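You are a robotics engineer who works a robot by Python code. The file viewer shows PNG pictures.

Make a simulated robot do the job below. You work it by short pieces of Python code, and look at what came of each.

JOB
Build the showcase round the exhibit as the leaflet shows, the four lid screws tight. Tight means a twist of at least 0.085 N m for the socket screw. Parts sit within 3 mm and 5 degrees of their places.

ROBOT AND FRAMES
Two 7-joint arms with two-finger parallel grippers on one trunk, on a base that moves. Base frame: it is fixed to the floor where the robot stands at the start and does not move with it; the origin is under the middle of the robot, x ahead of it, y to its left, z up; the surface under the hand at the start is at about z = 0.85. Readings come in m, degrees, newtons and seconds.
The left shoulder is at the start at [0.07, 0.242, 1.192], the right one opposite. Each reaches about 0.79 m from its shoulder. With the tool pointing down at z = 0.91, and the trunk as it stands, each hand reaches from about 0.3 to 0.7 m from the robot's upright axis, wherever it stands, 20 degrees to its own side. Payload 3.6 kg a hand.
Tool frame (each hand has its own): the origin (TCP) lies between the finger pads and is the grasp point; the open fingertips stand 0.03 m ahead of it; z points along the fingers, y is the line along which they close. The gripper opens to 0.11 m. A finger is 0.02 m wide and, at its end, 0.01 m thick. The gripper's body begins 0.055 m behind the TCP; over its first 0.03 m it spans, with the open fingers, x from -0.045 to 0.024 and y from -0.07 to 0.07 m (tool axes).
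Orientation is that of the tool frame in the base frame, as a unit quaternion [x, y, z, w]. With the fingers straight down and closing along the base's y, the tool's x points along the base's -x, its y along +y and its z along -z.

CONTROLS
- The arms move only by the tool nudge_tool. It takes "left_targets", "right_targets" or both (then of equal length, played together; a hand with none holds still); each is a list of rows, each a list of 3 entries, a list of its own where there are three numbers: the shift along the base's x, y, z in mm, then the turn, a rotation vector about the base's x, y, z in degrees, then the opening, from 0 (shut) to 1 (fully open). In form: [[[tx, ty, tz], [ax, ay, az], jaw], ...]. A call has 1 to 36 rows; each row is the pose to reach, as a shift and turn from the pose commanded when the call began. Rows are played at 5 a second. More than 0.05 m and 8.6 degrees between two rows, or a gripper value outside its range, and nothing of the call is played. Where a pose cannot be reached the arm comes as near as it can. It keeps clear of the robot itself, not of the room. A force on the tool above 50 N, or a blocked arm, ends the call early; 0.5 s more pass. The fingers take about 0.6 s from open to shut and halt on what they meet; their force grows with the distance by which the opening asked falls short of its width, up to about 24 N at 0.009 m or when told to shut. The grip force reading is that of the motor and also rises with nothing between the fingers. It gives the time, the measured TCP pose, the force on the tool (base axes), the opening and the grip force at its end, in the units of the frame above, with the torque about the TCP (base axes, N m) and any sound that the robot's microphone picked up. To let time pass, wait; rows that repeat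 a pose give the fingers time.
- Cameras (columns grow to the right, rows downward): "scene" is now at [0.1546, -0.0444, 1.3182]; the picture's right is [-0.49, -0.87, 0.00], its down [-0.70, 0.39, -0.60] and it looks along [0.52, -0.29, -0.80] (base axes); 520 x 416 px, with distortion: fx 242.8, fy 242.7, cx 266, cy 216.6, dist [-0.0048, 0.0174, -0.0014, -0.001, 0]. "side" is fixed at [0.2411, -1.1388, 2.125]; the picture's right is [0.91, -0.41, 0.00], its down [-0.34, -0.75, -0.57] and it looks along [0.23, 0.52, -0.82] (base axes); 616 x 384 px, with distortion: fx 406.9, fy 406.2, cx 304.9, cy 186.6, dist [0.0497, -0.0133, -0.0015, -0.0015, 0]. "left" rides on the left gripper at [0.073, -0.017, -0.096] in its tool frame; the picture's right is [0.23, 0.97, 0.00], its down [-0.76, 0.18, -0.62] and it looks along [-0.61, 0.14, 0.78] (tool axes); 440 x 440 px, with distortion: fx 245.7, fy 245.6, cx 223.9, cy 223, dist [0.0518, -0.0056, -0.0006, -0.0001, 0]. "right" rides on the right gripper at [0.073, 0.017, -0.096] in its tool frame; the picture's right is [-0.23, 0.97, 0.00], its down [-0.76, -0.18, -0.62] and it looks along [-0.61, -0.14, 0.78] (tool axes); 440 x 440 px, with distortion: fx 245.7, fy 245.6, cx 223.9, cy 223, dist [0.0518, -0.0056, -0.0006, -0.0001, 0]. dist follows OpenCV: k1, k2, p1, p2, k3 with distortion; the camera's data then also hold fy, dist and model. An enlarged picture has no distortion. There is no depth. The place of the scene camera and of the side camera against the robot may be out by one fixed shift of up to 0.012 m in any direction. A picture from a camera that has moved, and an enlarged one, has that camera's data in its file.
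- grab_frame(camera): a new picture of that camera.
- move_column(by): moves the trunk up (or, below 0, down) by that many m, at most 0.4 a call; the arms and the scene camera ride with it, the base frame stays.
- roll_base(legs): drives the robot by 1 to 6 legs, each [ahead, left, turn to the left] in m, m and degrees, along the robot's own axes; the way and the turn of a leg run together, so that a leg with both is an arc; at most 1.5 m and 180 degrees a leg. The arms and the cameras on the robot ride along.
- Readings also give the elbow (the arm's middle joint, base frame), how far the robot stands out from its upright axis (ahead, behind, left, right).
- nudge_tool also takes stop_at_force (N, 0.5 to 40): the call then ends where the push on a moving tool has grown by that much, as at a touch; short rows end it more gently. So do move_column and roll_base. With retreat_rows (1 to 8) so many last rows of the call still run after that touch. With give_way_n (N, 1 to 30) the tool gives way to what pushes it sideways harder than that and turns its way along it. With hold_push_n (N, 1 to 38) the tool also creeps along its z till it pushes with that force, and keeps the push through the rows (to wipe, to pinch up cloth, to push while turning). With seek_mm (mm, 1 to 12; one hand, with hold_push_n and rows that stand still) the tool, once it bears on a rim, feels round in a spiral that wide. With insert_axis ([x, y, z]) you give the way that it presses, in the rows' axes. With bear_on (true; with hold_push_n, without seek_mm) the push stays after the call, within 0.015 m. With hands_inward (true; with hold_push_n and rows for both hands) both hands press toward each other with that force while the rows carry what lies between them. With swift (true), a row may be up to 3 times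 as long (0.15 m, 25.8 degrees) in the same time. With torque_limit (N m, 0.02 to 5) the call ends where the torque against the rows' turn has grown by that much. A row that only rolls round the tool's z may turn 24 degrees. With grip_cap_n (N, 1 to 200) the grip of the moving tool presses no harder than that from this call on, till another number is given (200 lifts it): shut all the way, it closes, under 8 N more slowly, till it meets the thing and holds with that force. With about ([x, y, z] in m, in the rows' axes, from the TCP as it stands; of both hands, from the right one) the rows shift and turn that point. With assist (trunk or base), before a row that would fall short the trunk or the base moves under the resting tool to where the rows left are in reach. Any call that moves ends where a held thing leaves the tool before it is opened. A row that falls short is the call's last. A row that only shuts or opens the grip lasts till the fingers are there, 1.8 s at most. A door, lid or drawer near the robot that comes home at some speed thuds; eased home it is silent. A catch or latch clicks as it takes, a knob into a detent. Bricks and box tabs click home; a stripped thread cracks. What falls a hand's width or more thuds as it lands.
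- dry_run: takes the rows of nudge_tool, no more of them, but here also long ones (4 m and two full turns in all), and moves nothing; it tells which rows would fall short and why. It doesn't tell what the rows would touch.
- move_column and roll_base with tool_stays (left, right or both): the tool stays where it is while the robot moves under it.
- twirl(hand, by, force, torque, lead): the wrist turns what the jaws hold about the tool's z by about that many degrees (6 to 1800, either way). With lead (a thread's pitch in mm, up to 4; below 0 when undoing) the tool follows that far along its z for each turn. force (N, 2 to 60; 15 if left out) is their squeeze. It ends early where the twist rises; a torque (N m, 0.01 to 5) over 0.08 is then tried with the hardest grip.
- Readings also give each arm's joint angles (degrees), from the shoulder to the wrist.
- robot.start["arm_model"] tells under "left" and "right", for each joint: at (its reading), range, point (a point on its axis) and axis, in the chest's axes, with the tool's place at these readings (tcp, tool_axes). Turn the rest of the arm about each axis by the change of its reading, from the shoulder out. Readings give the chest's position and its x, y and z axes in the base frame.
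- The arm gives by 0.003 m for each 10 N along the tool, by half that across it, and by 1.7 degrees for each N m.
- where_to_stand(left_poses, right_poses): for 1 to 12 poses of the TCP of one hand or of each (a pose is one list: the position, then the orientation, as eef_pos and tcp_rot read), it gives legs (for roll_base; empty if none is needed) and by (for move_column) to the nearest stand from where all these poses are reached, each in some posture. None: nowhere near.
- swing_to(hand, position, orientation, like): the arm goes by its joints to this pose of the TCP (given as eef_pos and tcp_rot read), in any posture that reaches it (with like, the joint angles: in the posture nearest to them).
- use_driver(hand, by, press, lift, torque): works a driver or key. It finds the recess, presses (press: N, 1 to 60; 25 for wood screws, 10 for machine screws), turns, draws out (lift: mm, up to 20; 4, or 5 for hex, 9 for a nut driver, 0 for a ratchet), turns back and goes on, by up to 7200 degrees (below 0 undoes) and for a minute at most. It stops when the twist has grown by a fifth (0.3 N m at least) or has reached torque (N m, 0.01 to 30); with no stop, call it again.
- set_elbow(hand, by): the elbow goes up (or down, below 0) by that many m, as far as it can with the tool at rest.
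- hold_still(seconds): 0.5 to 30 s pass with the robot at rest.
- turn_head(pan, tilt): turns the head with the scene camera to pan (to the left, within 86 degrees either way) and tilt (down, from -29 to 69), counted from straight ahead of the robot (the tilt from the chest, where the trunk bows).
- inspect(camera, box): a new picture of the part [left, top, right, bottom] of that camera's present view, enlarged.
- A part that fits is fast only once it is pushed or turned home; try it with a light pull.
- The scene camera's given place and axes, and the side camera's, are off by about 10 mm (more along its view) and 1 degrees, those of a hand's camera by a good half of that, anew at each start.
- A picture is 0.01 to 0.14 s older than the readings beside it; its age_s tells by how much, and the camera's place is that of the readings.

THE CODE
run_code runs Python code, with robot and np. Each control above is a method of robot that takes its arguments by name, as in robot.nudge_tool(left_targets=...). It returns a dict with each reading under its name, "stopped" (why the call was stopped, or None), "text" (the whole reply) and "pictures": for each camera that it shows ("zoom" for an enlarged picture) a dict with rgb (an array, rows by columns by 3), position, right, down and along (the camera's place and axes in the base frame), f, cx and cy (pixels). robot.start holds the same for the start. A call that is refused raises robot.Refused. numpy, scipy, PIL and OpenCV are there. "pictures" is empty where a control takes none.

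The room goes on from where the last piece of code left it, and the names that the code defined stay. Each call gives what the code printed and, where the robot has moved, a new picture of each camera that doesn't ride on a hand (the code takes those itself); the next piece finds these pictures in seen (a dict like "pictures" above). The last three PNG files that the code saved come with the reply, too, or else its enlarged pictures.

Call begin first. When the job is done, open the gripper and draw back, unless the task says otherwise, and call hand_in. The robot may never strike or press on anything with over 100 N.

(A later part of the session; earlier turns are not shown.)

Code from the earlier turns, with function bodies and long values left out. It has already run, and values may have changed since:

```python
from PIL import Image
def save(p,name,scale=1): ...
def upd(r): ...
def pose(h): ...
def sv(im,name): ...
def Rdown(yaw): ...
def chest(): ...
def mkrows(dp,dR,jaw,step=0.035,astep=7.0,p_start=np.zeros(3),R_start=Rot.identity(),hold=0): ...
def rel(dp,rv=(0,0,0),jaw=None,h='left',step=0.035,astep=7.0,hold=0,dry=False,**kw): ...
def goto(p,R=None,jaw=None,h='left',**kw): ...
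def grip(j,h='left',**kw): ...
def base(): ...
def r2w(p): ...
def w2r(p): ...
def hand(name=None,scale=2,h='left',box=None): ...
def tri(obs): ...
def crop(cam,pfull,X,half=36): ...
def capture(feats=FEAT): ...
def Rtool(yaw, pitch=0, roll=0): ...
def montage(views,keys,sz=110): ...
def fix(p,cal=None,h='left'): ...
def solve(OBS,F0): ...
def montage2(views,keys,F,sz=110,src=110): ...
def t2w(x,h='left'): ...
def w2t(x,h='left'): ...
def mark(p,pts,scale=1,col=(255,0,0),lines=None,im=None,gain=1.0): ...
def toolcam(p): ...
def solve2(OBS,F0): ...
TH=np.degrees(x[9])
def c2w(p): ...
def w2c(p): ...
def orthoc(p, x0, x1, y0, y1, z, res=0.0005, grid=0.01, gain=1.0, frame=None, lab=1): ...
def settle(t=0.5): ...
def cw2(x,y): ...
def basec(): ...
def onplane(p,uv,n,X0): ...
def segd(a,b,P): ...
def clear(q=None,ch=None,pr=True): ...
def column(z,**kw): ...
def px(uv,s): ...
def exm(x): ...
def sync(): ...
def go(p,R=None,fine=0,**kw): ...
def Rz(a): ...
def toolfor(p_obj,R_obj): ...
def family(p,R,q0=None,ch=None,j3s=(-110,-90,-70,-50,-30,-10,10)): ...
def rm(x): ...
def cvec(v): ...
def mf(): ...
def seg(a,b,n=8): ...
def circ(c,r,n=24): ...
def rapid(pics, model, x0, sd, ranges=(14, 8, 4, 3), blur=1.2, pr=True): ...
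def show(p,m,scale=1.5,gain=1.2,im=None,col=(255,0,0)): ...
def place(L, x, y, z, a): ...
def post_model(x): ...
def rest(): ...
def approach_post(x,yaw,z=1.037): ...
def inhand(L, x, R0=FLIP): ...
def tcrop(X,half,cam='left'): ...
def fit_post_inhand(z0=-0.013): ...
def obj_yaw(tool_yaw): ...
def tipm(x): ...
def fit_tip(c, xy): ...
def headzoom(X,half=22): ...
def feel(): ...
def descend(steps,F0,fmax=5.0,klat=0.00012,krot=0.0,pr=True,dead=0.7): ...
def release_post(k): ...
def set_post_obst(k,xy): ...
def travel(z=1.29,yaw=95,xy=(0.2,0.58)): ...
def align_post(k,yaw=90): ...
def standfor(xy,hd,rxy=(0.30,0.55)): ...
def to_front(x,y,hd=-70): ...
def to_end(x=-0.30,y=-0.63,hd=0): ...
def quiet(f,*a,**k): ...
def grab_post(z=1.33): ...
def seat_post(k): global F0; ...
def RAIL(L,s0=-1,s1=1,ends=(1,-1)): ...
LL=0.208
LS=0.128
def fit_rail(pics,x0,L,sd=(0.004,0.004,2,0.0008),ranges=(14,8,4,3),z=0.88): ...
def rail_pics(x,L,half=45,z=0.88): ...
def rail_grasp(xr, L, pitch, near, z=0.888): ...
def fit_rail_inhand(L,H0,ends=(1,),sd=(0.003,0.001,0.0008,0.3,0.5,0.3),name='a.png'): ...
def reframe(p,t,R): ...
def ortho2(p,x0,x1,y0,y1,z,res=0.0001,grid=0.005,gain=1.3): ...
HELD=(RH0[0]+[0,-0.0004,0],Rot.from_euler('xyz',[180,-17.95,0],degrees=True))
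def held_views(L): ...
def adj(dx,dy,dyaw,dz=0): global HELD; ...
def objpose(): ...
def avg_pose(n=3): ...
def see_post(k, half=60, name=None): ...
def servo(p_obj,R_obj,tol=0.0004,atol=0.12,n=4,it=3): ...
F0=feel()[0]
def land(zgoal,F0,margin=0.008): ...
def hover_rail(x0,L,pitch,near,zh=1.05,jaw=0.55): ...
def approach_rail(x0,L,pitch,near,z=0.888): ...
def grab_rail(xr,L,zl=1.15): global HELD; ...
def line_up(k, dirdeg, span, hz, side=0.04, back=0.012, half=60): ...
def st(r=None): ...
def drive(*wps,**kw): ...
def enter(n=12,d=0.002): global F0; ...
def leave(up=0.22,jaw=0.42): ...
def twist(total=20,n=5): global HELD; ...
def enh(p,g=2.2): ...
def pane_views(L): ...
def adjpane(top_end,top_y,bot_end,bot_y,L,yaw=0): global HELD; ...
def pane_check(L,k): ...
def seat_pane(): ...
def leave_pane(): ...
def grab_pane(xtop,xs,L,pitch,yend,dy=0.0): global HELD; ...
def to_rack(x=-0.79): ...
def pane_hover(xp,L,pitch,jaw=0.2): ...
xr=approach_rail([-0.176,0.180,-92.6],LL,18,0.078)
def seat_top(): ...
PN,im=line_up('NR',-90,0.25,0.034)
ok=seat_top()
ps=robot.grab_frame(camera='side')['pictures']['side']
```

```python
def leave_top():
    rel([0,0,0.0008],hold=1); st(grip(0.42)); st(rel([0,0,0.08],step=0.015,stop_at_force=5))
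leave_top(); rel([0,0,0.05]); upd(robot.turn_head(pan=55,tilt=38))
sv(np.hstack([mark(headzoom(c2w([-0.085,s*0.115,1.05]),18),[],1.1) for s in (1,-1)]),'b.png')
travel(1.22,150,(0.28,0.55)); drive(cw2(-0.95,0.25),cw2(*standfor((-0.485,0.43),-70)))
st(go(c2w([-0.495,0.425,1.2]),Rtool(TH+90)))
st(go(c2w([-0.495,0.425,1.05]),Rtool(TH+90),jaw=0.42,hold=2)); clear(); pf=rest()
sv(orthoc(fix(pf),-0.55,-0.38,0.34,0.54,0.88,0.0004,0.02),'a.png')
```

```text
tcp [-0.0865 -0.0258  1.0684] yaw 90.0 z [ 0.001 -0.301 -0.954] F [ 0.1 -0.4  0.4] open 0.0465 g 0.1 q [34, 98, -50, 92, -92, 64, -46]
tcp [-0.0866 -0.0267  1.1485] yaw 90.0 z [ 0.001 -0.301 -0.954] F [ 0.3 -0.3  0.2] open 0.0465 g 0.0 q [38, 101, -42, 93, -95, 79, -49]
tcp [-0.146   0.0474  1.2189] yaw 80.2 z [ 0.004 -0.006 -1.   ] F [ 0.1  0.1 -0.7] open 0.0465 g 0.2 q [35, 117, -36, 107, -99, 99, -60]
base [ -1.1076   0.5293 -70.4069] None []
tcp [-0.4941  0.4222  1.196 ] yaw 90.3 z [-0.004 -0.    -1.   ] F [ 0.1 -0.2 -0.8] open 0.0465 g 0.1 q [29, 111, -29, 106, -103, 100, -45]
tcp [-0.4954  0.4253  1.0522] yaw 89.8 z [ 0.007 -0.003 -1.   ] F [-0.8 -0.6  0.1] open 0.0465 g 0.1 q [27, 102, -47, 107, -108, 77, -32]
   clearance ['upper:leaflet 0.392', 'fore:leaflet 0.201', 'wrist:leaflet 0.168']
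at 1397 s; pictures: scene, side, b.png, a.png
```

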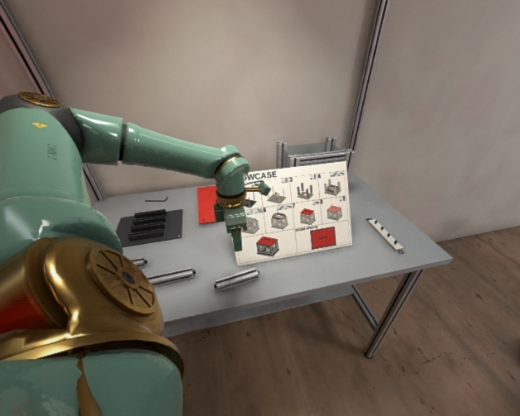

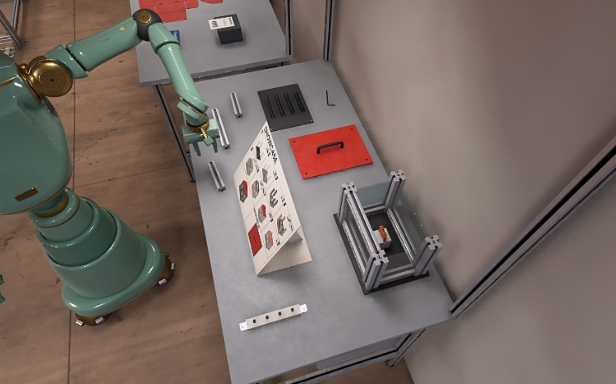

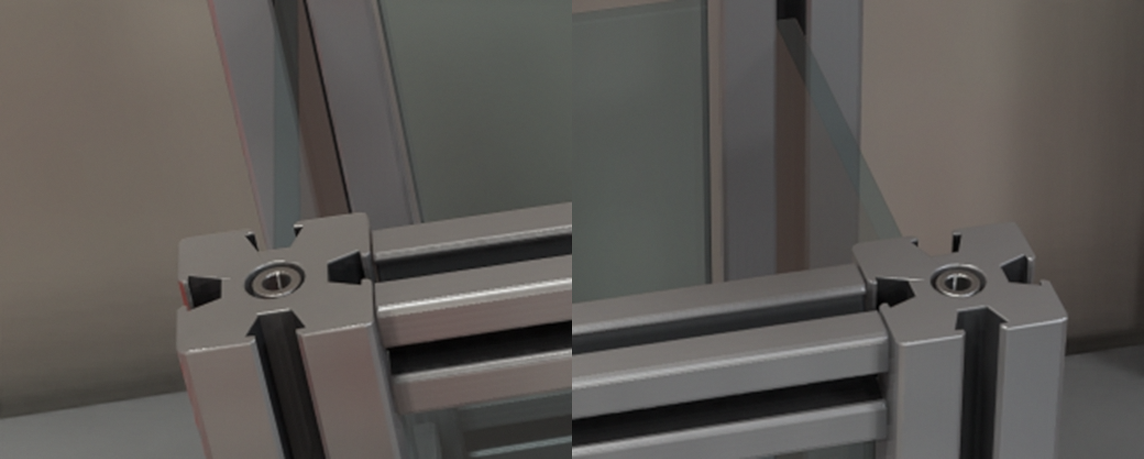

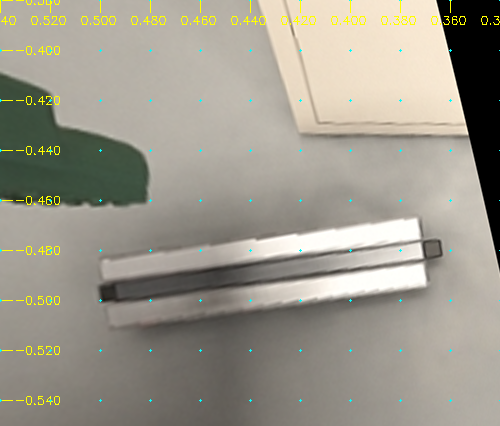

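```python
xr=approach_rail([-0.4885,0.435,-82.6],LS,0,0.072,z=0.887); print(xr)
```

```text
fit [ -0.4891   0.4352 -82.2121   0.8798] inliers 69/136
  fit [ -0.4914   0.4342 -82.3726   0.8802] inliers 34/68
tcp [-0.4919  0.4418  0.8861] yaw 98.3 z [-0.004  0.001 -1.   ] F [-0.1 -0.3  0. ] open 0.0465 g 0.1 q [20, 84, -57, 91, -114, 59, -20]
   clearance ['upper:leaflet 0.321', 'fore:leaflet 0.116', 'wrist:leaflet 0.089']
[ -0.4914   0.4342 -82.2121   0.8802]
at 1403 s; pictures: scene, side, a.png
```

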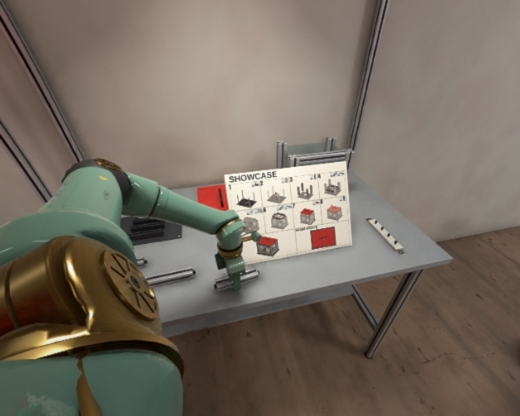

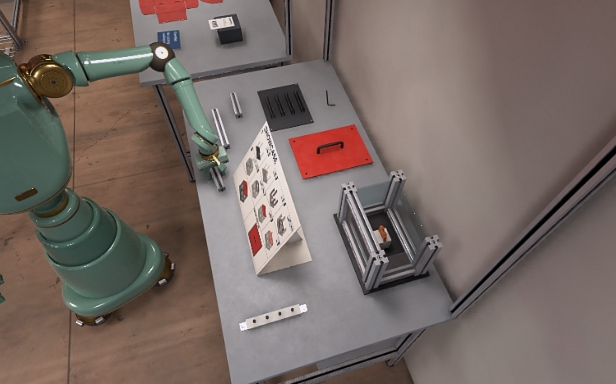

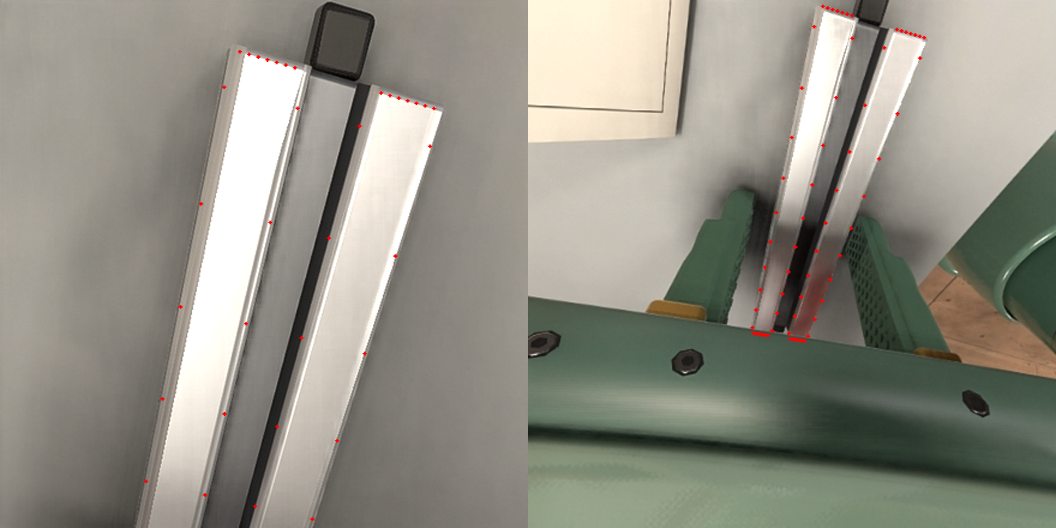

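```python
grab_rail(xr,LS,1.2)
```

```text
tcp [-0.4913  0.4417  0.8864] yaw 98.3 z [-0.004  0.001 -1.   ] F [-0.7  0.4  0.5] open 0.0295 g 24.0 q [20, 84, -57, 91, -114, 59, -20]
[0.008  0.0003 0.0063] [-179.821     0.1372    0.3236]
tcp [-0.4917  0.4408  1.2001] yaw 98.1 z [ 0.001  0.002 -1.   ] F [ 0.1 -0.8 -1.6] open 0.0295 g 23.9 q [30, 116, -34, 107, -98, 94, -38]
[-0.336  -0.0531 -0.84  ]
at 1409 s; pictures: scene, side, a.png
```

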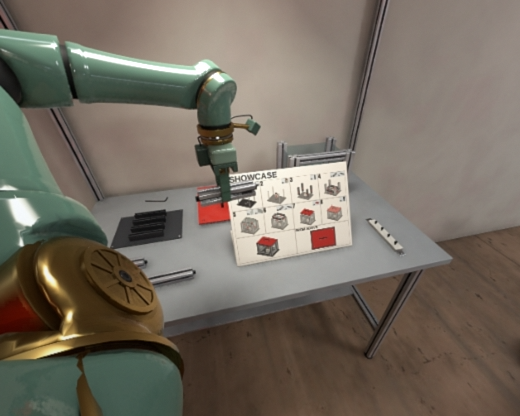

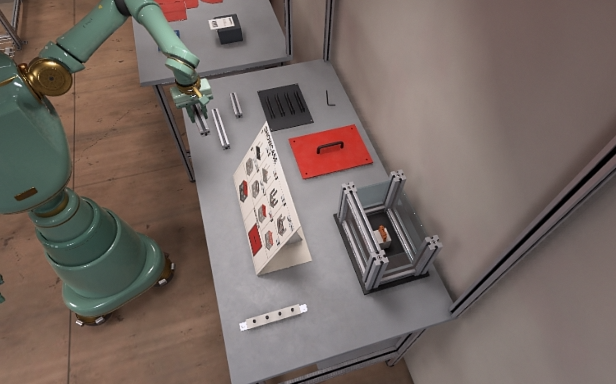

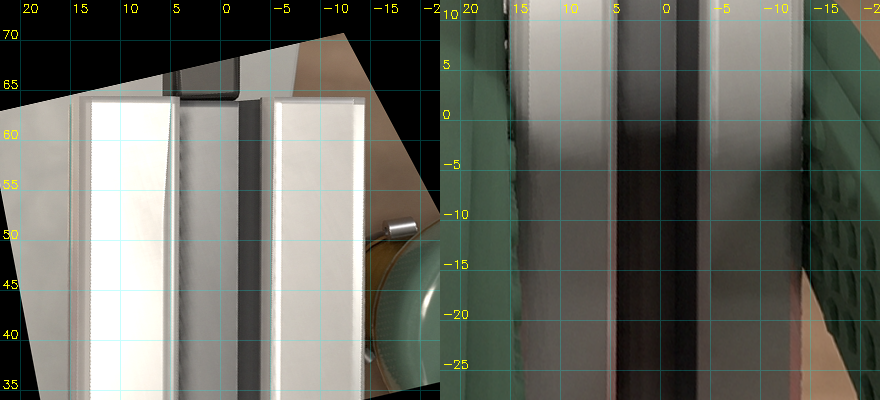

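```python
adj(0.0003,0.0002,-0.2,-0.0005)
st(go(r2w([0.27,0.55,1.21]),Rtool(TH+180))); drive(cw2(-0.85,0.25),(TH-72,),cw2(-0.735,0.19))
PN,im=line_up('FL',0,0.17,0.034,back=0.025); sv(im,'a.png')
ok=seat_top(); print(ok)
if ok: leave_top()
ps=robot.grab_frame(camera='side')['pictures']['side']; save(crop('side',ps,c2w([0.0,0.125,1.06]),40),'c.png',1.2)
```

```text
tcp [-0.4977  0.4618  1.2104] yaw 179.9 z [-0.005  0.003 -1.   ] F [ 0.4 -0.3 -1.1] open 0.0295 g 23.9 q [36, 119, -39, 110, -97, 96, 41]
base [ -0.7328   0.1894 -72.5069] None []
tcp [0.0179 0.0856 1.1063] yaw 180.1 z [-0.005  0.004 -1.   ] F [ 0.3 -0.1 -0.8] open 0.0295 g 24.0 q [17, 89, -15, 69, -124, 107, 18]
   clearance ['upper:leaflet 0.152', 'fore:wall 0.101', 'wrist:wall 0.104']
  fit [ 0.0834  0.1252 -1.1635  1.0614] inliers 20/56
post [0.0845 0.1244 1.0612]
  err mm [-1.62  0.46  0.49] deg [ 0.   -0.24  0.06]
  err mm [ 1.48  0.1  -0.36] deg [ 0.09  0.28 -0.43]
entered [0.0005 0.1237 1.076 ] [0.1 0.2 0.2] [-0.    0.02  0.01]
landed [0.0002 0.1237 1.0605] [[0.29, 0.88, 3.28], [0.03, 0.09, 0.01]]
True
tcp [-0.0099  0.124   1.0662] yaw 180.2 z [-0.002 -0.002 -1.   ] F [0.2 0.7 0.9] open 0.0465 g 0.1 q [21, 103, -46, 81, -93, 77, 30]
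tcp [-0.0089  0.1247  1.1464] yaw 180.2 z [-0.002 -0.002 -1.   ] F [-0.3  0.3  0.2] open 0.0465 g 0.1 q [21, 111, -40, 82, -92, 86, 25]
at 1457 s; pictures: scene, side, a.png, c.png
```

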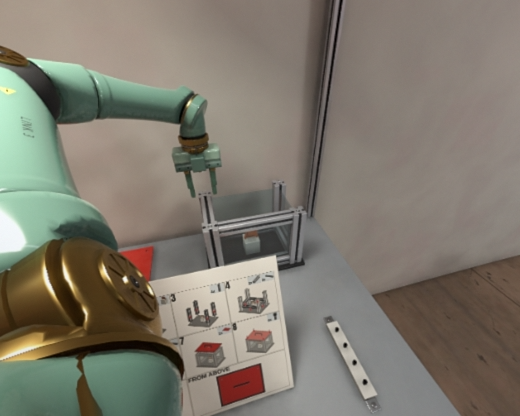

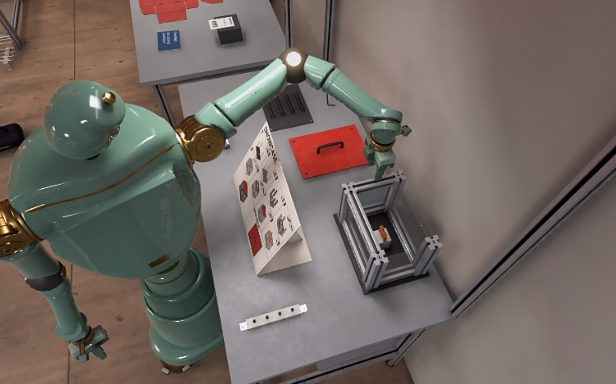

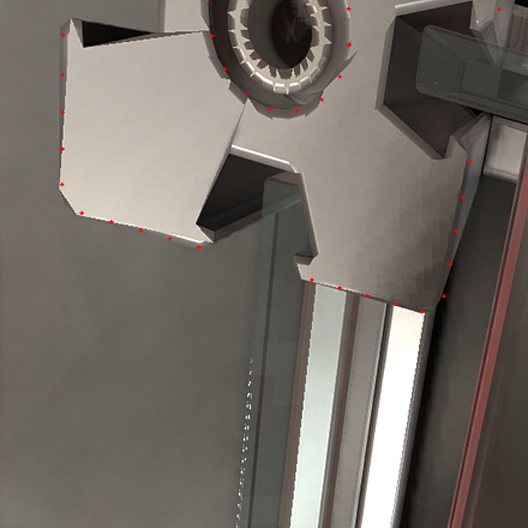

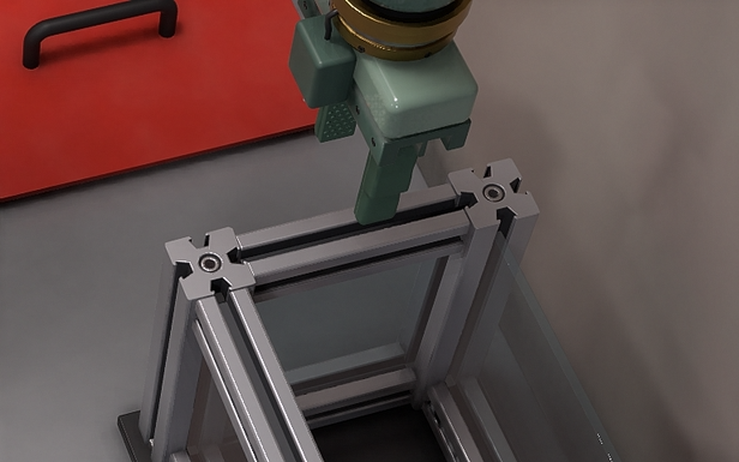

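```python
travel(1.22,150,(0.28,0.55)); drive(cw2(-0.9,0.3),(TH-60,),cw2(*standfor((-0.345,0.785),-60)))
st(go(c2w([-0.355,0.775,1.2]),Rtool(TH+90)))
st(go(c2w([-0.355,0.775,1.05]),Rtool(TH+90),jaw=0.45,hold=2)); clear(); pf=rest()
sv(orthoc(fix(pf),-0.47,-0.27,0.68,0.90,0.88,0.0004,0.02),'a.png')
```

```text
tcp [-0.1244  0.0885  1.2216] yaw 77.4 z [ 0.003  0.    -1.   ] F [ 0.4 -1.1 -0.4] open 0.0465 g 0.0 q [26, 123, -33, 108, -89, 90, -59]
base [ -0.9729   0.7668 -59.7069] None []
tcp [-0.3557  0.7767  1.2006] yaw 89.7 z [ 0.004 -0.    -1.   ] F [ 0.1 -0.3  0.4] open 0.0465 g 0.1 q [22, 119, -30, 108, -92, 88, -54]
tcp [-0.3557  0.7735  1.0484] yaw 90.3 z [-0.001  0.001 -1.   ] F [-0.2 -1.2  0.8] open 0.0495 g 0.1 q [15, 104, -40, 107, -103, 71, -40]
   clearance ['upper:leaflet 0.569', 'fore:leaflet 0.320', 'wrist:leaflet 0.300']
at 1469 s; pictures: scene, side, a.png
```

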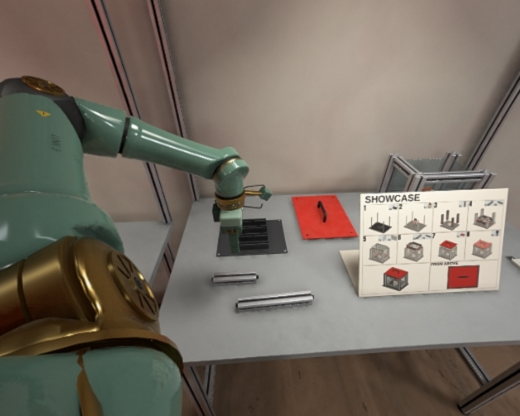

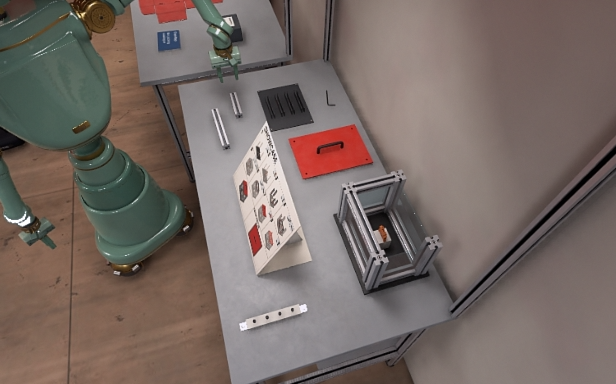

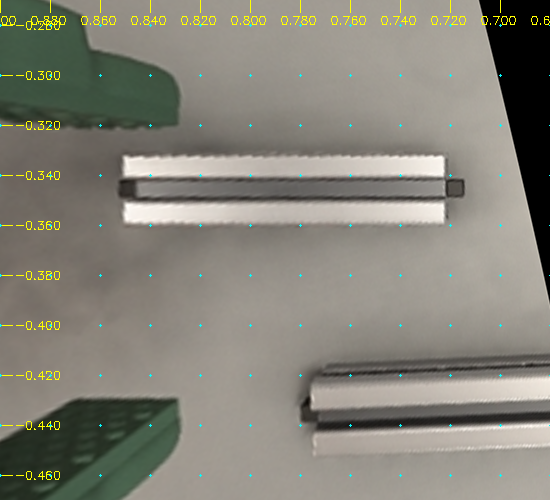

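```python
xr=approach_rail([-0.3455,0.7865,-89.9],LS,0,0.072,z=0.887); im0=np.array(Image.open('a.png')); sv(im0,'b.png')
grab_rail(xr,LS,1.2)
```

```text
fit [ -0.3457   0.7869 -89.8879   0.8799] inliers 60/136
  fit [ -0.348    0.7874 -89.9015   0.8617] inliers 32/68
tcp [-0.348   0.7962  0.8884] yaw 89.8 z [-0.001  0.001 -1.   ] F [-0.3  0.1  0.5] open 0.0495 g 0.0 q [10, 84, -46, 90, -114, 59, -40]
   clearance ['upper:leaflet 0.532', 'fore:leaflet 0.311', 'wrist:leaflet 0.312']
tcp [-0.3482  0.7962  0.8886] yaw 89.8 z [-0.003  0.003 -1.   ] F [ 0.4 -1.1  1.4] open 0.0292 g 23.9 q [10, 84, -46, 91, -114, 59, -40]
[ 0.0085 -0.0003  0.008 ] [-179.8941    0.0897   -0.2994]
tcp [-0.3494  0.7954  1.1992] yaw 89.8 z [-0.003  0.003 -1.   ] F [-0.2 -0.7 -1.2] open 0.0292 g 24.3 q [21, 124, -34, 107, -86, 84, -58]
[-0.3618  0.3065 -0.79  ]
at 1481 s; pictures: scene, side, b.png, a.png
```

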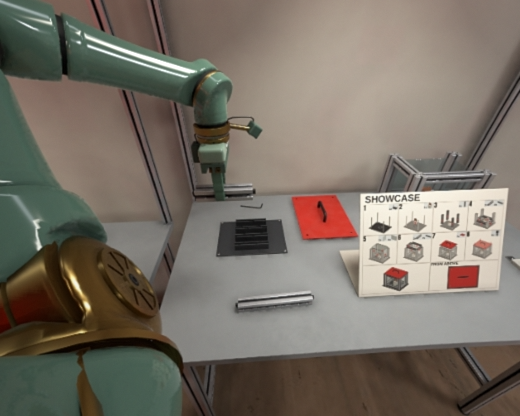

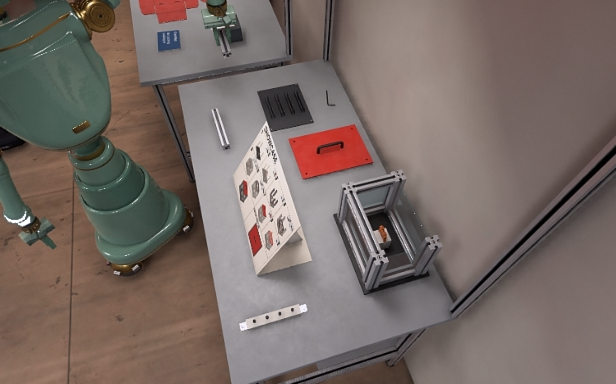

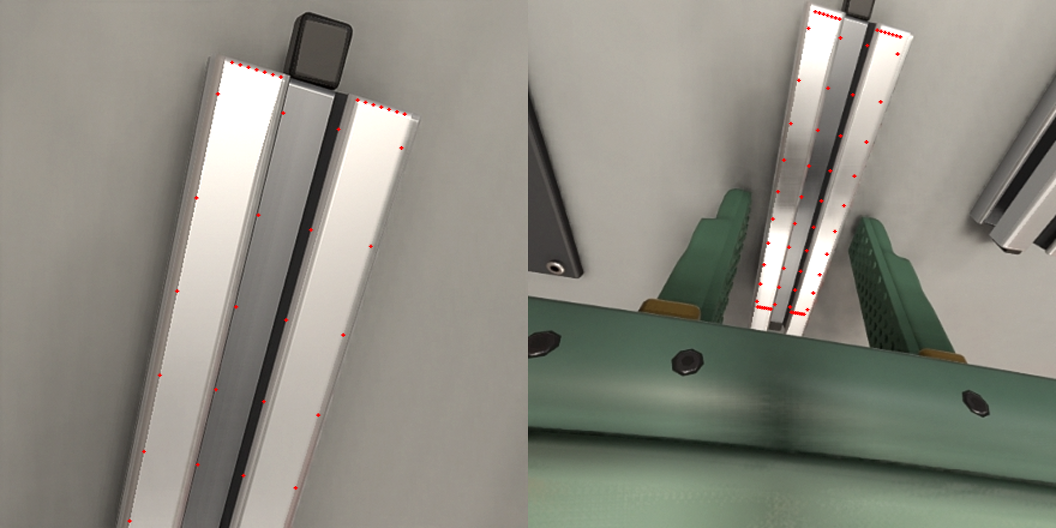

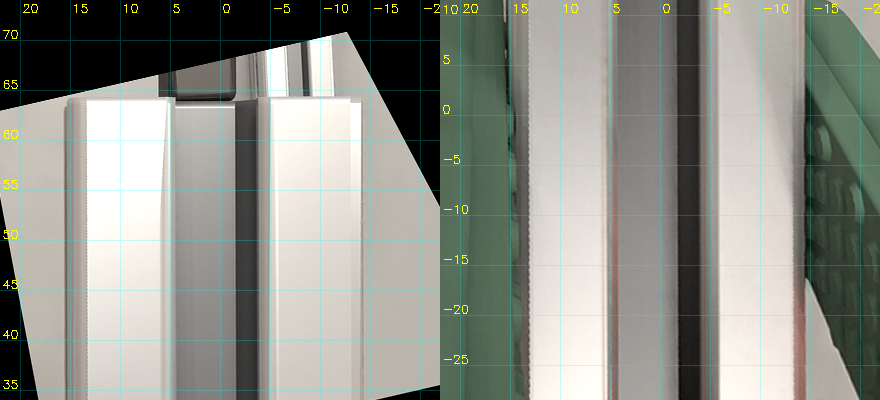

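```python
adj(0.0003,0.0002,0.25)
st(go(r2w([0.26,0.55,1.22]),Rdown(base()[2]+178)))
drive(cw2(-0.95,0.5)); quiet(to_end,-0.31,-0.68,0); print(basec())
PN,im=line_up('FR',0,0.17,0.034,back=0.025); sv(im,'a.png')
ok=seat_top(); print(ok)
if ok: leave_top()
upd(robot.turn_head(pan=55,tilt=42)); save(headzoom(c2w([0.0,-0.125,1.05]),45),'c.png',1.3)
```

```text
tcp [-0.3654  0.8197  1.2203] yaw 118.5 z [ 0.001 -0.001 -1.   ] F [-0.3  0.5 -1.1] open 0.0292 g 23.6 q [27, 130, -40, 110, -82, 83, -32]
base [ -0.9446   0.4968 -59.7069] None []
[-0.3125 -0.6786  0.1931]
tcp [ 0.0145 -0.1654  1.1055] yaw 179.7 z [ 0.002 -0.001 -1.   ] F [-0.3 -0.1 -1.1] open 0.0292 g 23.8 q [4, 111, -22, 110, -97, 76, -10]
   clearance ['upper:leaflet 0.289', 'fore:wall 0.107', 'wrist:wall 0.110']
  fit [ 0.0852 -0.1254 -1.5388  1.0591] inliers 22/56
post [ 0.0845 -0.125   1.0591]
  err mm [ 0.35 -0.19  0.04] deg [-0.09 -0.23  0.09]
  err mm [-0.31 -0.59 -0.43] deg [-0.09 -0.26  0.04]
entered [ 0.0014 -0.1253  1.0734] [ 0.6  0.6 -0.2] [ 0.02 -0.02  0.07]
landed [ 0.0011 -0.1245  1.0602] [[1.4, 1.11, 5.11], [-0.02, 0.24, 0.06]]
True
tcp [-0.0089 -0.1252  1.0688] yaw 179.7 z [ 0.002  0.002 -1.   ] F [ 0.6 -0.1  0.4] open 0.0466 g 0.1 q [8, 109, -35, 105, -95, 68, -15]
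tcp [-0.0085 -0.1249  1.1467] yaw 179.8 z [ 0.006 -0.002 -1.   ] F [-0.3  1.8  0.5] open 0.0466 g 0.1 q [14, 118, -33, 106, -88, 76, -22]
at 1541 s; pictures: scene, side, a.png, c.png
```

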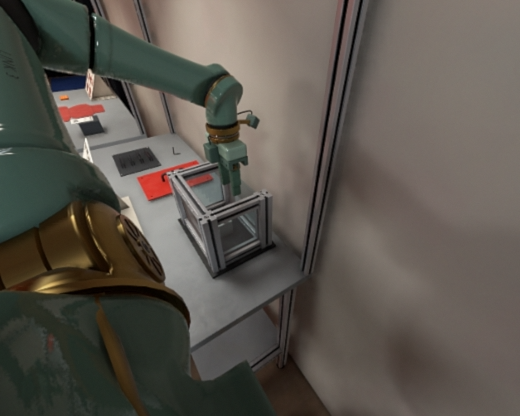

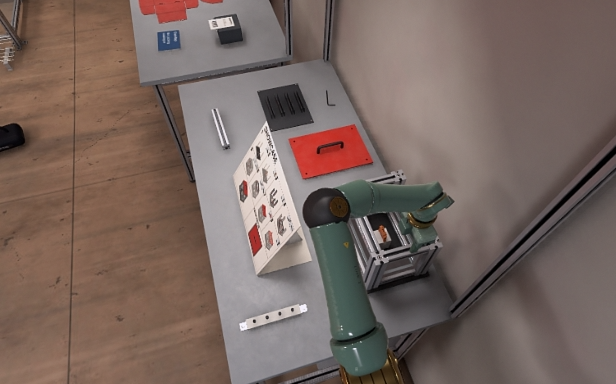

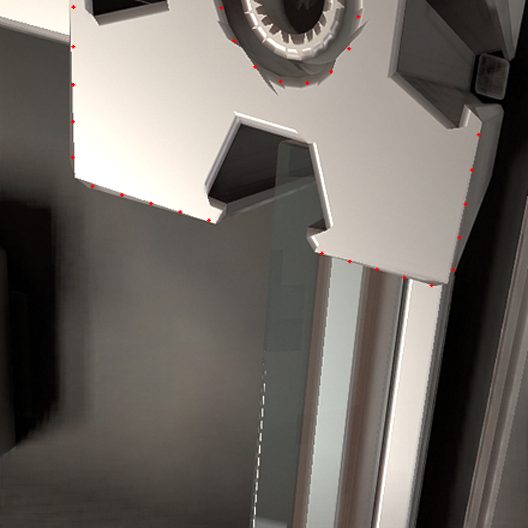

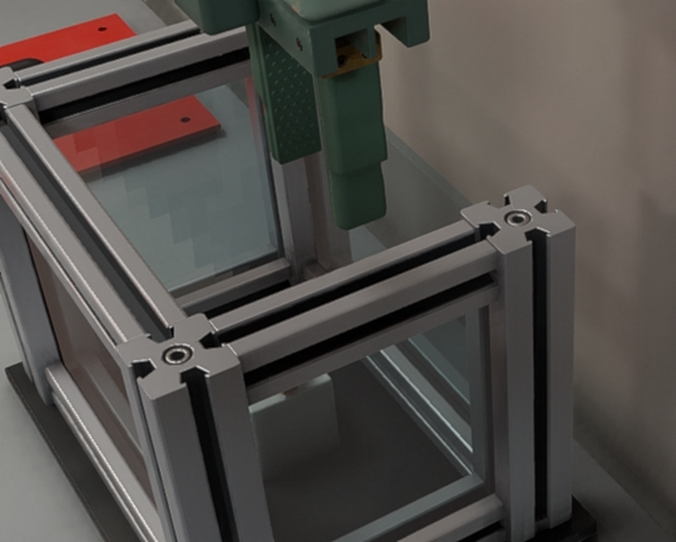

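```python
travel(1.25,150,(0.24,0.56)); quiet(to_front,*standfor((-0.435,0.70),-65),-65); print(basec())
st(go(c2w([-0.445,0.67,1.2]),Rtool(TH+90,18)))
st(go(c2w([-0.445,0.675,1.07]),Rtool(TH+90,18),jaw=0.45,hold=2)); clear(); pf=rest()
sv(orthoc(fix(pf),-0.50,-0.36,0.53,0.81,0.88,0.0004,0.02),'a.png')
```

```text
tcp [-0.0743 -0.1167  1.2484] yaw 150.0 z [ 0.006  0.001 -1.   ] F [ 0.3  0.1 -0.4] open 0.0466 g 0.1 q [30, 134, -41, 110, -81, 87, -67]
[ -1.0626   0.7353 -65.2069]
tcp [-0.4431  0.6713  1.1999] yaw 89.9 z [ 0.    -0.307 -0.952] F [ 0.2 -0.5  0.2] open 0.0466 g 0.0 q [36, 120, -43, 110, -79, 70, -49]
tcp [-0.4469  0.6764  1.0684] yaw 89.9 z [-0.001 -0.308 -0.951] F [ 0.1 -0.8 -0.5] open 0.0495 g 0.1 q [32, 110, -59, 111, -85, 49, -40]
   clearance ['upper:leaflet 0.584', 'fore:leaflet 0.316', 'wrist:leaflet 0.274']
at 1564 s; pictures: scene, side, a.png
```

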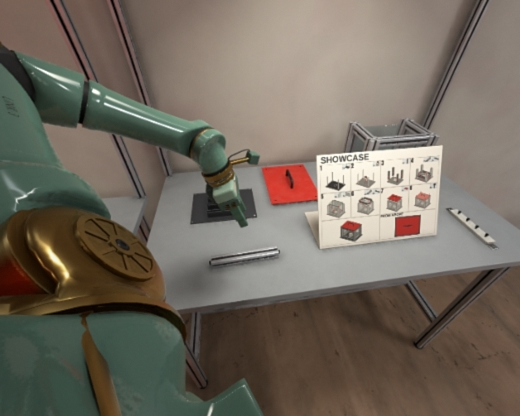

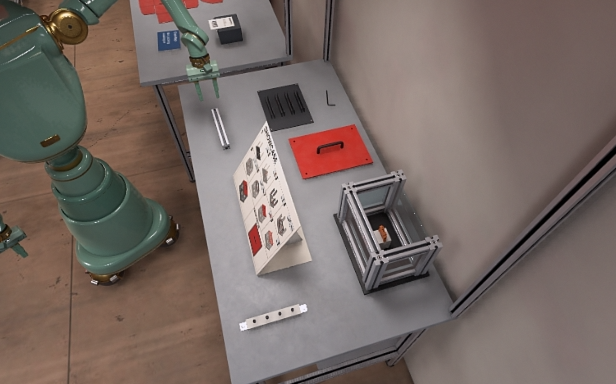

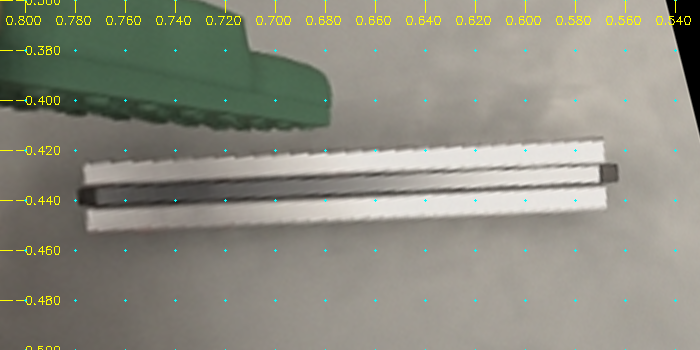

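```python
xr=approach_rail([-0.434,0.672,-87.3],LL,18,0.078); im0=np.array(Image.open('a.png')); sv(im0,'b.png')
grab_rail(xr,LL,1.2)
```

```text
fit [ -0.4339   0.6723 -86.8794   0.8799] inliers 71/184
  fit [ -0.4336   0.6721 -87.3561   0.8802] inliers 33/92
tcp [-0.4319  0.6447  0.8898] yaw 93.0 z [ 0.018 -0.314 -0.949] F [-0.1  0.5  0.1] open 0.0495 g 0.0 q [23, 83, -61, 89, -98, 37, -32]
   clearance ['upper:leaflet 0.482', 'fore:leaflet 0.241', 'wrist:leaflet 0.207']
tcp [-0.4318  0.6448  0.8902] yaw 92.9 z [ 0.016 -0.314 -0.949] F [-0.3 -0.4  0.3] open 0.0296 g 24.1 q [24, 83, -61, 89, -98, 37, -32]
[-0.0298  0.0008  0.0001] [179.9477 -18.315   -0.0286]
tcp [-0.4343  0.6447  1.1996] yaw 93.1 z [ 0.019 -0.314 -0.949] F [-0.6  0.1 -1.8] open 0.0295 g 23.7 q [36, 112, -38, 107, -88, 76, -43]
[-0.1908 -0.0849 -1.38  ]
at 1577 s; pictures: scene, side, b.png, a.png
```

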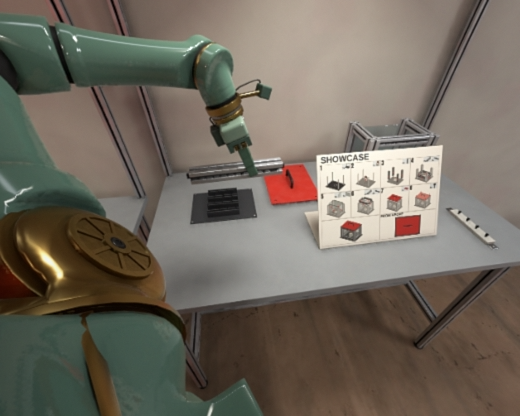

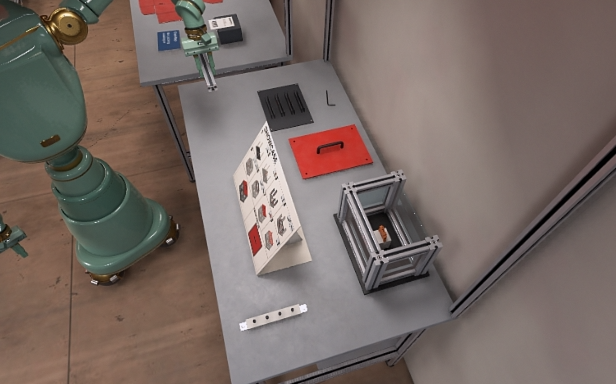

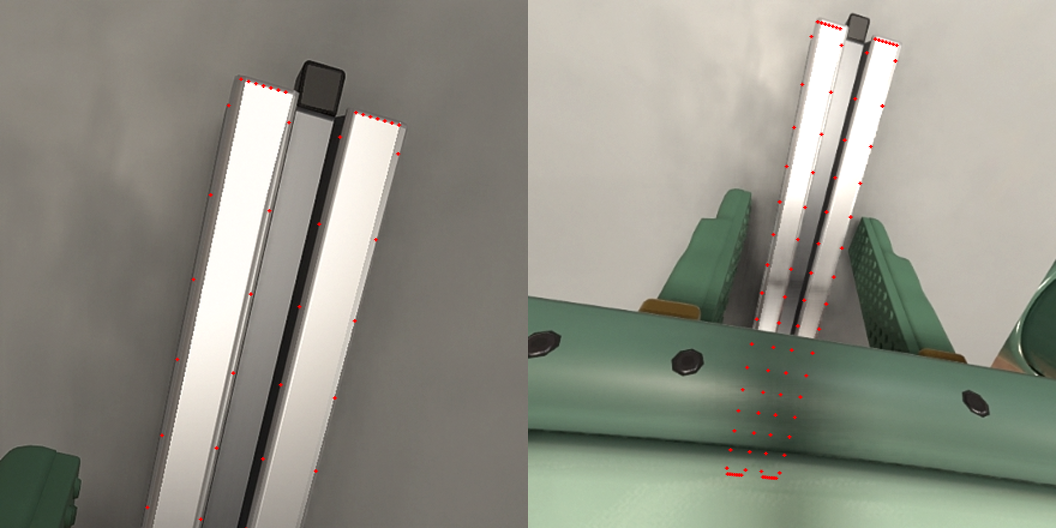

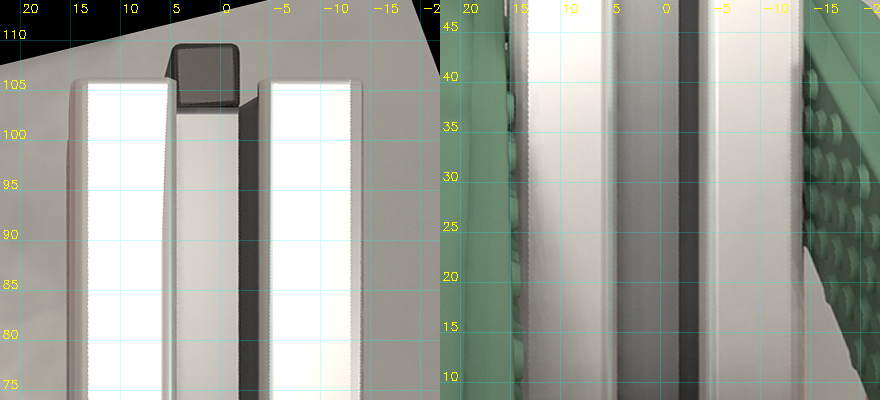

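```python
import inspect as _i
print(pose(), basec(), chest())
print(HELD)
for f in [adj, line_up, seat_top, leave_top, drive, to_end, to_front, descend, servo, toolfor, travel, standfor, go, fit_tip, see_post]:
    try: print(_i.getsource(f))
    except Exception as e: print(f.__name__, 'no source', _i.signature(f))
```

```text
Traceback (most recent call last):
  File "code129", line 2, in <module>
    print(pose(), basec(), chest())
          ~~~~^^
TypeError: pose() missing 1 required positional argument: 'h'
at 1577 s; pictures: none, as the robot has not moved
```

```python
import inspect as _i
print(pose('left'), basec(), chest())
print(HELD)
```

```text
(array([0.3936, 0.019 , 1.1999]), Rotation.from_matrix(array([[-0.0721, -0.9972, -0.0215],
                            [-0.9468,  0.0752, -0.3128],
                            [ 0.3135, -0.0022, -0.9496]]))) [ -1.0625   0.7353 -65.1069] (array([-0.2101,  0.1685,  1.3165]), array([[ 0.306 ,  0.9519,  0.0176],
       [-0.9503,  0.3065, -0.054 ],
       [-0.0568, -0.0002,  0.9984]]))
(array([-0.0298, -0.0004,  0.0001]), Rotation.from_matrix(array([[ 0.9493, -0.    ,  0.3142],
                            [ 0.    , -1.    , -0.    ],
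                            [ 0.3142,  0.    , -0.9493]])))
save (p, name, scale=1)
zoom (cam, box, name, scale=1)
upd (r)
pose (h)
Kof (p)
Rof (p)
ray (p, uv)
onz (p, uv, z)
proj (p, X)
ortho (p, x0, x1, y0, y1, z, res=0.001, grid=0.05)
sv (im, name)
Rdown (yaw)
P7 (p, R)
hand (name=None, scale=2, h='left', box=None)
fk_chest (h, q)
chest ()
fk (h, q, ch=None)
brief (r, h='right')
chest_model (bx, by, hd, z)
ik (h, p, R, q0, ch, iters=60, center=0.0)
margin (h, q)
ik_all (h, p, R, ch, n=20)
swing_q (h, q)
mkrows (dp, dR, jaw, step=0.035, astep=7.0, p_start=array([0., 0., 0.]), R_start=Rotation.from_matrix(array([[1., 0., 0.],
                            [0., 1., 0.],
                            [0., 0., 1.]])), hold=0)
rel (dp, rv=(0, 0, 0), jaw=None, h='left', step=0.035, astep=7.0, hold=0, dry=False, **kw)
goto (p, R=None, jaw=None, h='left', **kw)
grip (j, h='left', **kw)
base ()
r2w (p)
w2r (p)
drive (*wps, **kw)
tri (obs)
crop (cam, pfull, X, half=36)
capture (feats={'FL': [0.842, -0.553, 1.04], 'NL': [0.667, -0.536, 1.04], 'NR': [0.637, -0.785, 1.04], 'FR': [0.812, -0.805, 1.04], 'h1': [0.623, -0.298, 0.854], 'h2': [0.87, -0.33, 0.854], 's1': [0.36, -0.775, 0.88], 's4': [0.24, -0.76, 0.88], 'P3': [0.555, -0.83, 1.03]})
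Rtool (yaw, pitch=0, roll=0)
montage (views, keys, sz=110)
least_squares (fun, x0, jac='2-point', bounds=(-inf, inf), method='trf', ftol=1e-08, xtol=1e-08, gtol=1e-08, x_scale=None, loss='linear', f_scale=1.0, diff_step=None, tr_solver=None, tr_options=None, jac_sparsity=None, max_nfev=None, verbose=0, args=(), kwargs=None, callback=None, workers=None)
fix (p, cal=None, h='left')
solve (OBS, F0)
montage2 (views, keys, F, sz=110, src=110)
t2w (x, h='left')
w2t (x, h='left')
mark (p, pts, scale=1, col=(255, 0, 0), lines=None, im=None, gain=1.0)
toolcam (p)
solve2 (OBS, F0)
c2w (p)
w2c (p)
orthoc (p, x0, x1, y0, y1, z, res=0.0005, grid=0.01, gain=1.0, frame=None, lab=1)
settle (t=0.5)
cw2 (x, y)
basec ()
st (r=None)
onplane (p, uv, n, X0)
segd (a, b, P)
clear (q=None, ch=None, pr=True)
column (z, **kw)
px (uv, s)
exm (x)
sync ()
go (p, R=None, fine=0, **kw)
Rz (a)
toolfor (p_obj, R_obj)
family (p, R, q0=None, ch=None, j3s=(-110, -90, -70, -50, -30, -10, 10))
to_end (x=-0.3, y=-0.63, hd=0)
to_front (x, y, hd=-70)
rm (x)
cvec (v)
mf ()
map_coordinates (input, coordinates, output=None, order=3, mode='constant', cval=0.0, prefilter=True)
gaussian_filter (input, sigma, order=0, output=None, mode='reflect', cval=0.0, truncate=4.0, *, radius=None, axes=None)
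seg (a, b, n=8)
circ (c, r, n=24)
rapid (pics, model, x0, sd, ranges=(14, 8, 4, 3), blur=1.2, pr=True)
show (p, m, scale=1.5, gain=1.2, im=None, col=(255, 0, 0))
place (L, x, y, z, a)
post_model (x)
rest ()
approach_post (x, yaw, z=1.037)
inhand (L, x, R0=Rotation.from_matrix(array([[ 1.,  0.,  0.],
                            [ 0., -1., -0.],
                            [ 0.,  0., -1.]])))
tcrop (X, half, cam='left')
fit_post_inhand (z0=-0.013)
obj_yaw (tool_yaw)
tipm (x)
fit_tip (c, xy)
headzoom (X, half=22)
feel ()
descend (steps, F0, fmax=5.0, klat=0.00012, krot=0.0, pr=True, dead=0.7)
release_post (k)
set_post_obst (k, xy)
travel (z=1.29, yaw=95, xy=(0.2, 0.58))
grab_post (z=1.33)
align_post (k, yaw=90)
seat_post (k)
standfor (xy, hd, rxy=(0.3, 0.55))
quiet (f, *a, **k)
RAIL (L, s0=-1, s1=1, ends=(1, -1))
fit_rail (pics, x0, L, sd=(0.004, 0.004, 2, 0.0008), ranges=(14, 8, 4, 3), z=0.88)
rail_pics (x, L, half=45, z=0.88)
rail_grasp (xr, L, pitch, near, z=0.888)
fit_rail_inhand (L, H0, ends=(1,), sd=(0.003, 0.001, 0.0008, 0.3, 0.5, 0.3), name='a.png')
reframe (p, t, R)
ortho2 (p, x0, x1, y0, y1, z, res=0.0001, grid=0.005, gain=1.3)
held_views (L)
adj (dx, dy, dyaw, dz=0)
objpose ()
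avg_pose (n=3)
see_post (k, half=60, name=None)
servo (p_obj, R_obj, tol=0.0004, atol=0.12, n=4, it=3)
land (zgoal, F0, margin=0.008)
hover_rail (x0, L, pitch, near, zh=1.05, jaw=0.55)
approach_rail (x0, L, pitch, near, z=0.888)
grab_rail (xr, L, zl=1.15)
enter (n=12, d=0.002)
leave (up=0.22, jaw=0.42)
twist (total=20, n=5)
enh (p, g=2.2)
pane_hover (xp, L, pitch, jaw=0.2)
grab_pane (xtop, xs, L, pitch, yend, dy=0.0)
pane_views (L)
adjpane (top_end, top_y, bot_end, bot_y, L, yaw=0)
pane_check (L, k)
seat_pane ()
leave_pane ()
to_rack (x=-0.79)
seat_top ()
leave_top ()
at 1577 s; pictures: none, as the robot has not moved
```

```python
adj(0.0024,0.0003,0,-0.0007)
st(go(r2w([0.20,0.56,1.25]),Rtool(base()[2]+97,18)))
drive(cw2(-0.95,0.5)); quiet(to_end,-0.33,-0.66,-5); drive(cw2(-0.24,-0.635))
print(basec()); st()
```

```text
tcp [-0.4684  0.7911  1.25  ] yaw 32.1 z [-0.262 -0.165 -0.951] F [-0.9 -0.7 -1.2] open 0.0295 g 23.7 q [44, 130, -53, 102, -76, 103, -137]
base [ -0.9465   0.5006 -65.1069] None []
base [-0.2383 -0.6296 -5.1069] None []
[-0.2383 -0.6296 -5.1069]
tcp [ 0.0046 -0.0951  1.251 ] yaw 92.2 z [ 0.01  -0.309 -0.951] F [ 0.1  0.  -1.1] open 0.0295 g 24.5 q [44, 130, -53, 103, -76, 103, -137]
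at 1602 s; pictures: scene, side
```

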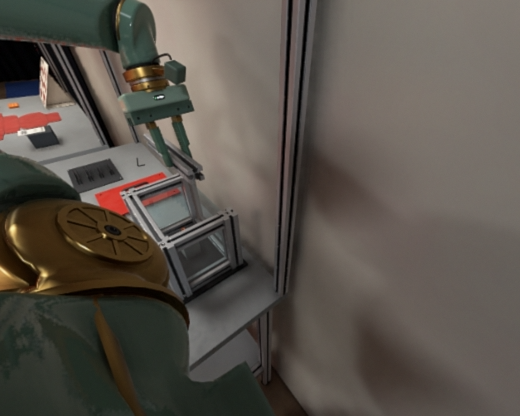

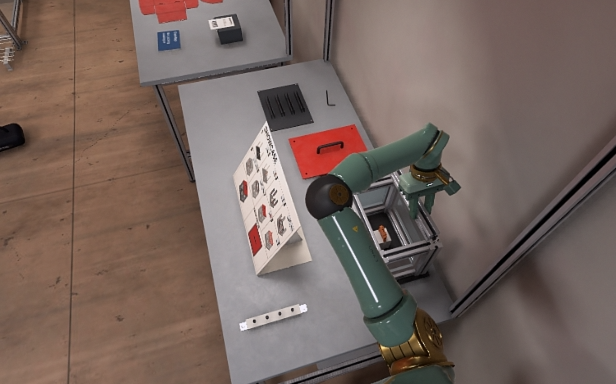

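```python
PN,im=line_up('FR',-90,0.25,0.034)
sv(im,'a.png'); p=hand('b.png',2); print(objpose())
```

```text
tcp [ 0.0454 -0.0371  1.1091] yaw 89.9 z [-0.001 -0.31  -0.951] F [ 0.8  0.6 -1.2] open 0.0295 g 24.0 q [41, 111, -65, 87, -79, 88, -141]
   clearance ['upper:framepost 0.237', 'fore:wall 0.075', 'wrist:wall 0.078']
  fit [ 0.0846 -0.1255 -0.9527  1.0623] inliers 23/56
post [ 0.0848 -0.1241  1.0627]
  err mm [ 0.7  -0.06 -0.55] deg [-0.2  0.  -0. ]
  err mm [-0.16 -0.54  0.22] deg [0.24 0.35 0.13]
(array([0.0844, 0.0018, 1.0976]), array([ -0.1151,  -0.0296, -89.6222]))
at 1615 s; pictures: scene, side, a.png, b.png
```

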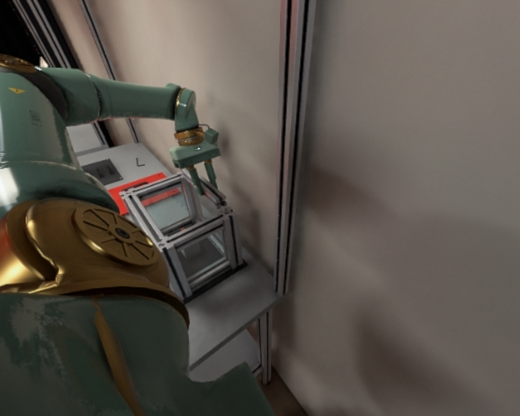

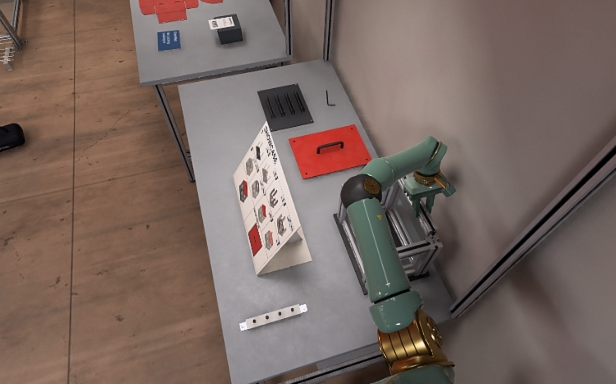

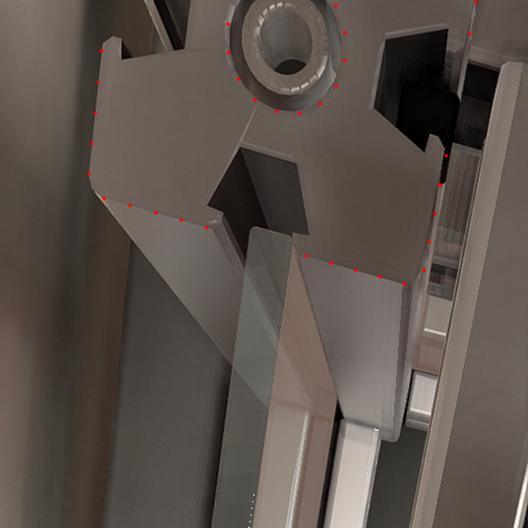

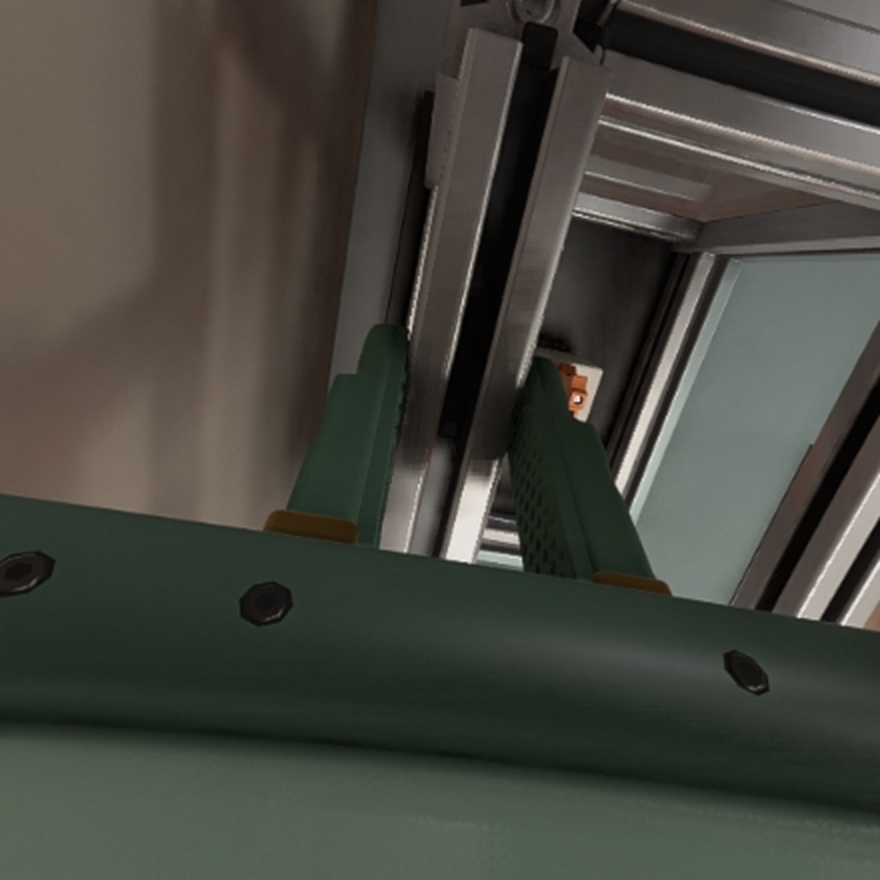

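```python
ok=seat_top(); print(ok)
p=hand('b.png',2)
```

```text
entered [ 0.0843 -0.0004  1.0771] [0.4 0.2 0.3] [-0.04  0.   -0.06]
landed [ 0.0847 -0.0012  1.0602] [[1.13, 0.14, 5.85], [-0.06, -0.05, -0.1]]
True
at 1637 s; pictures: scene, side, b.png
```

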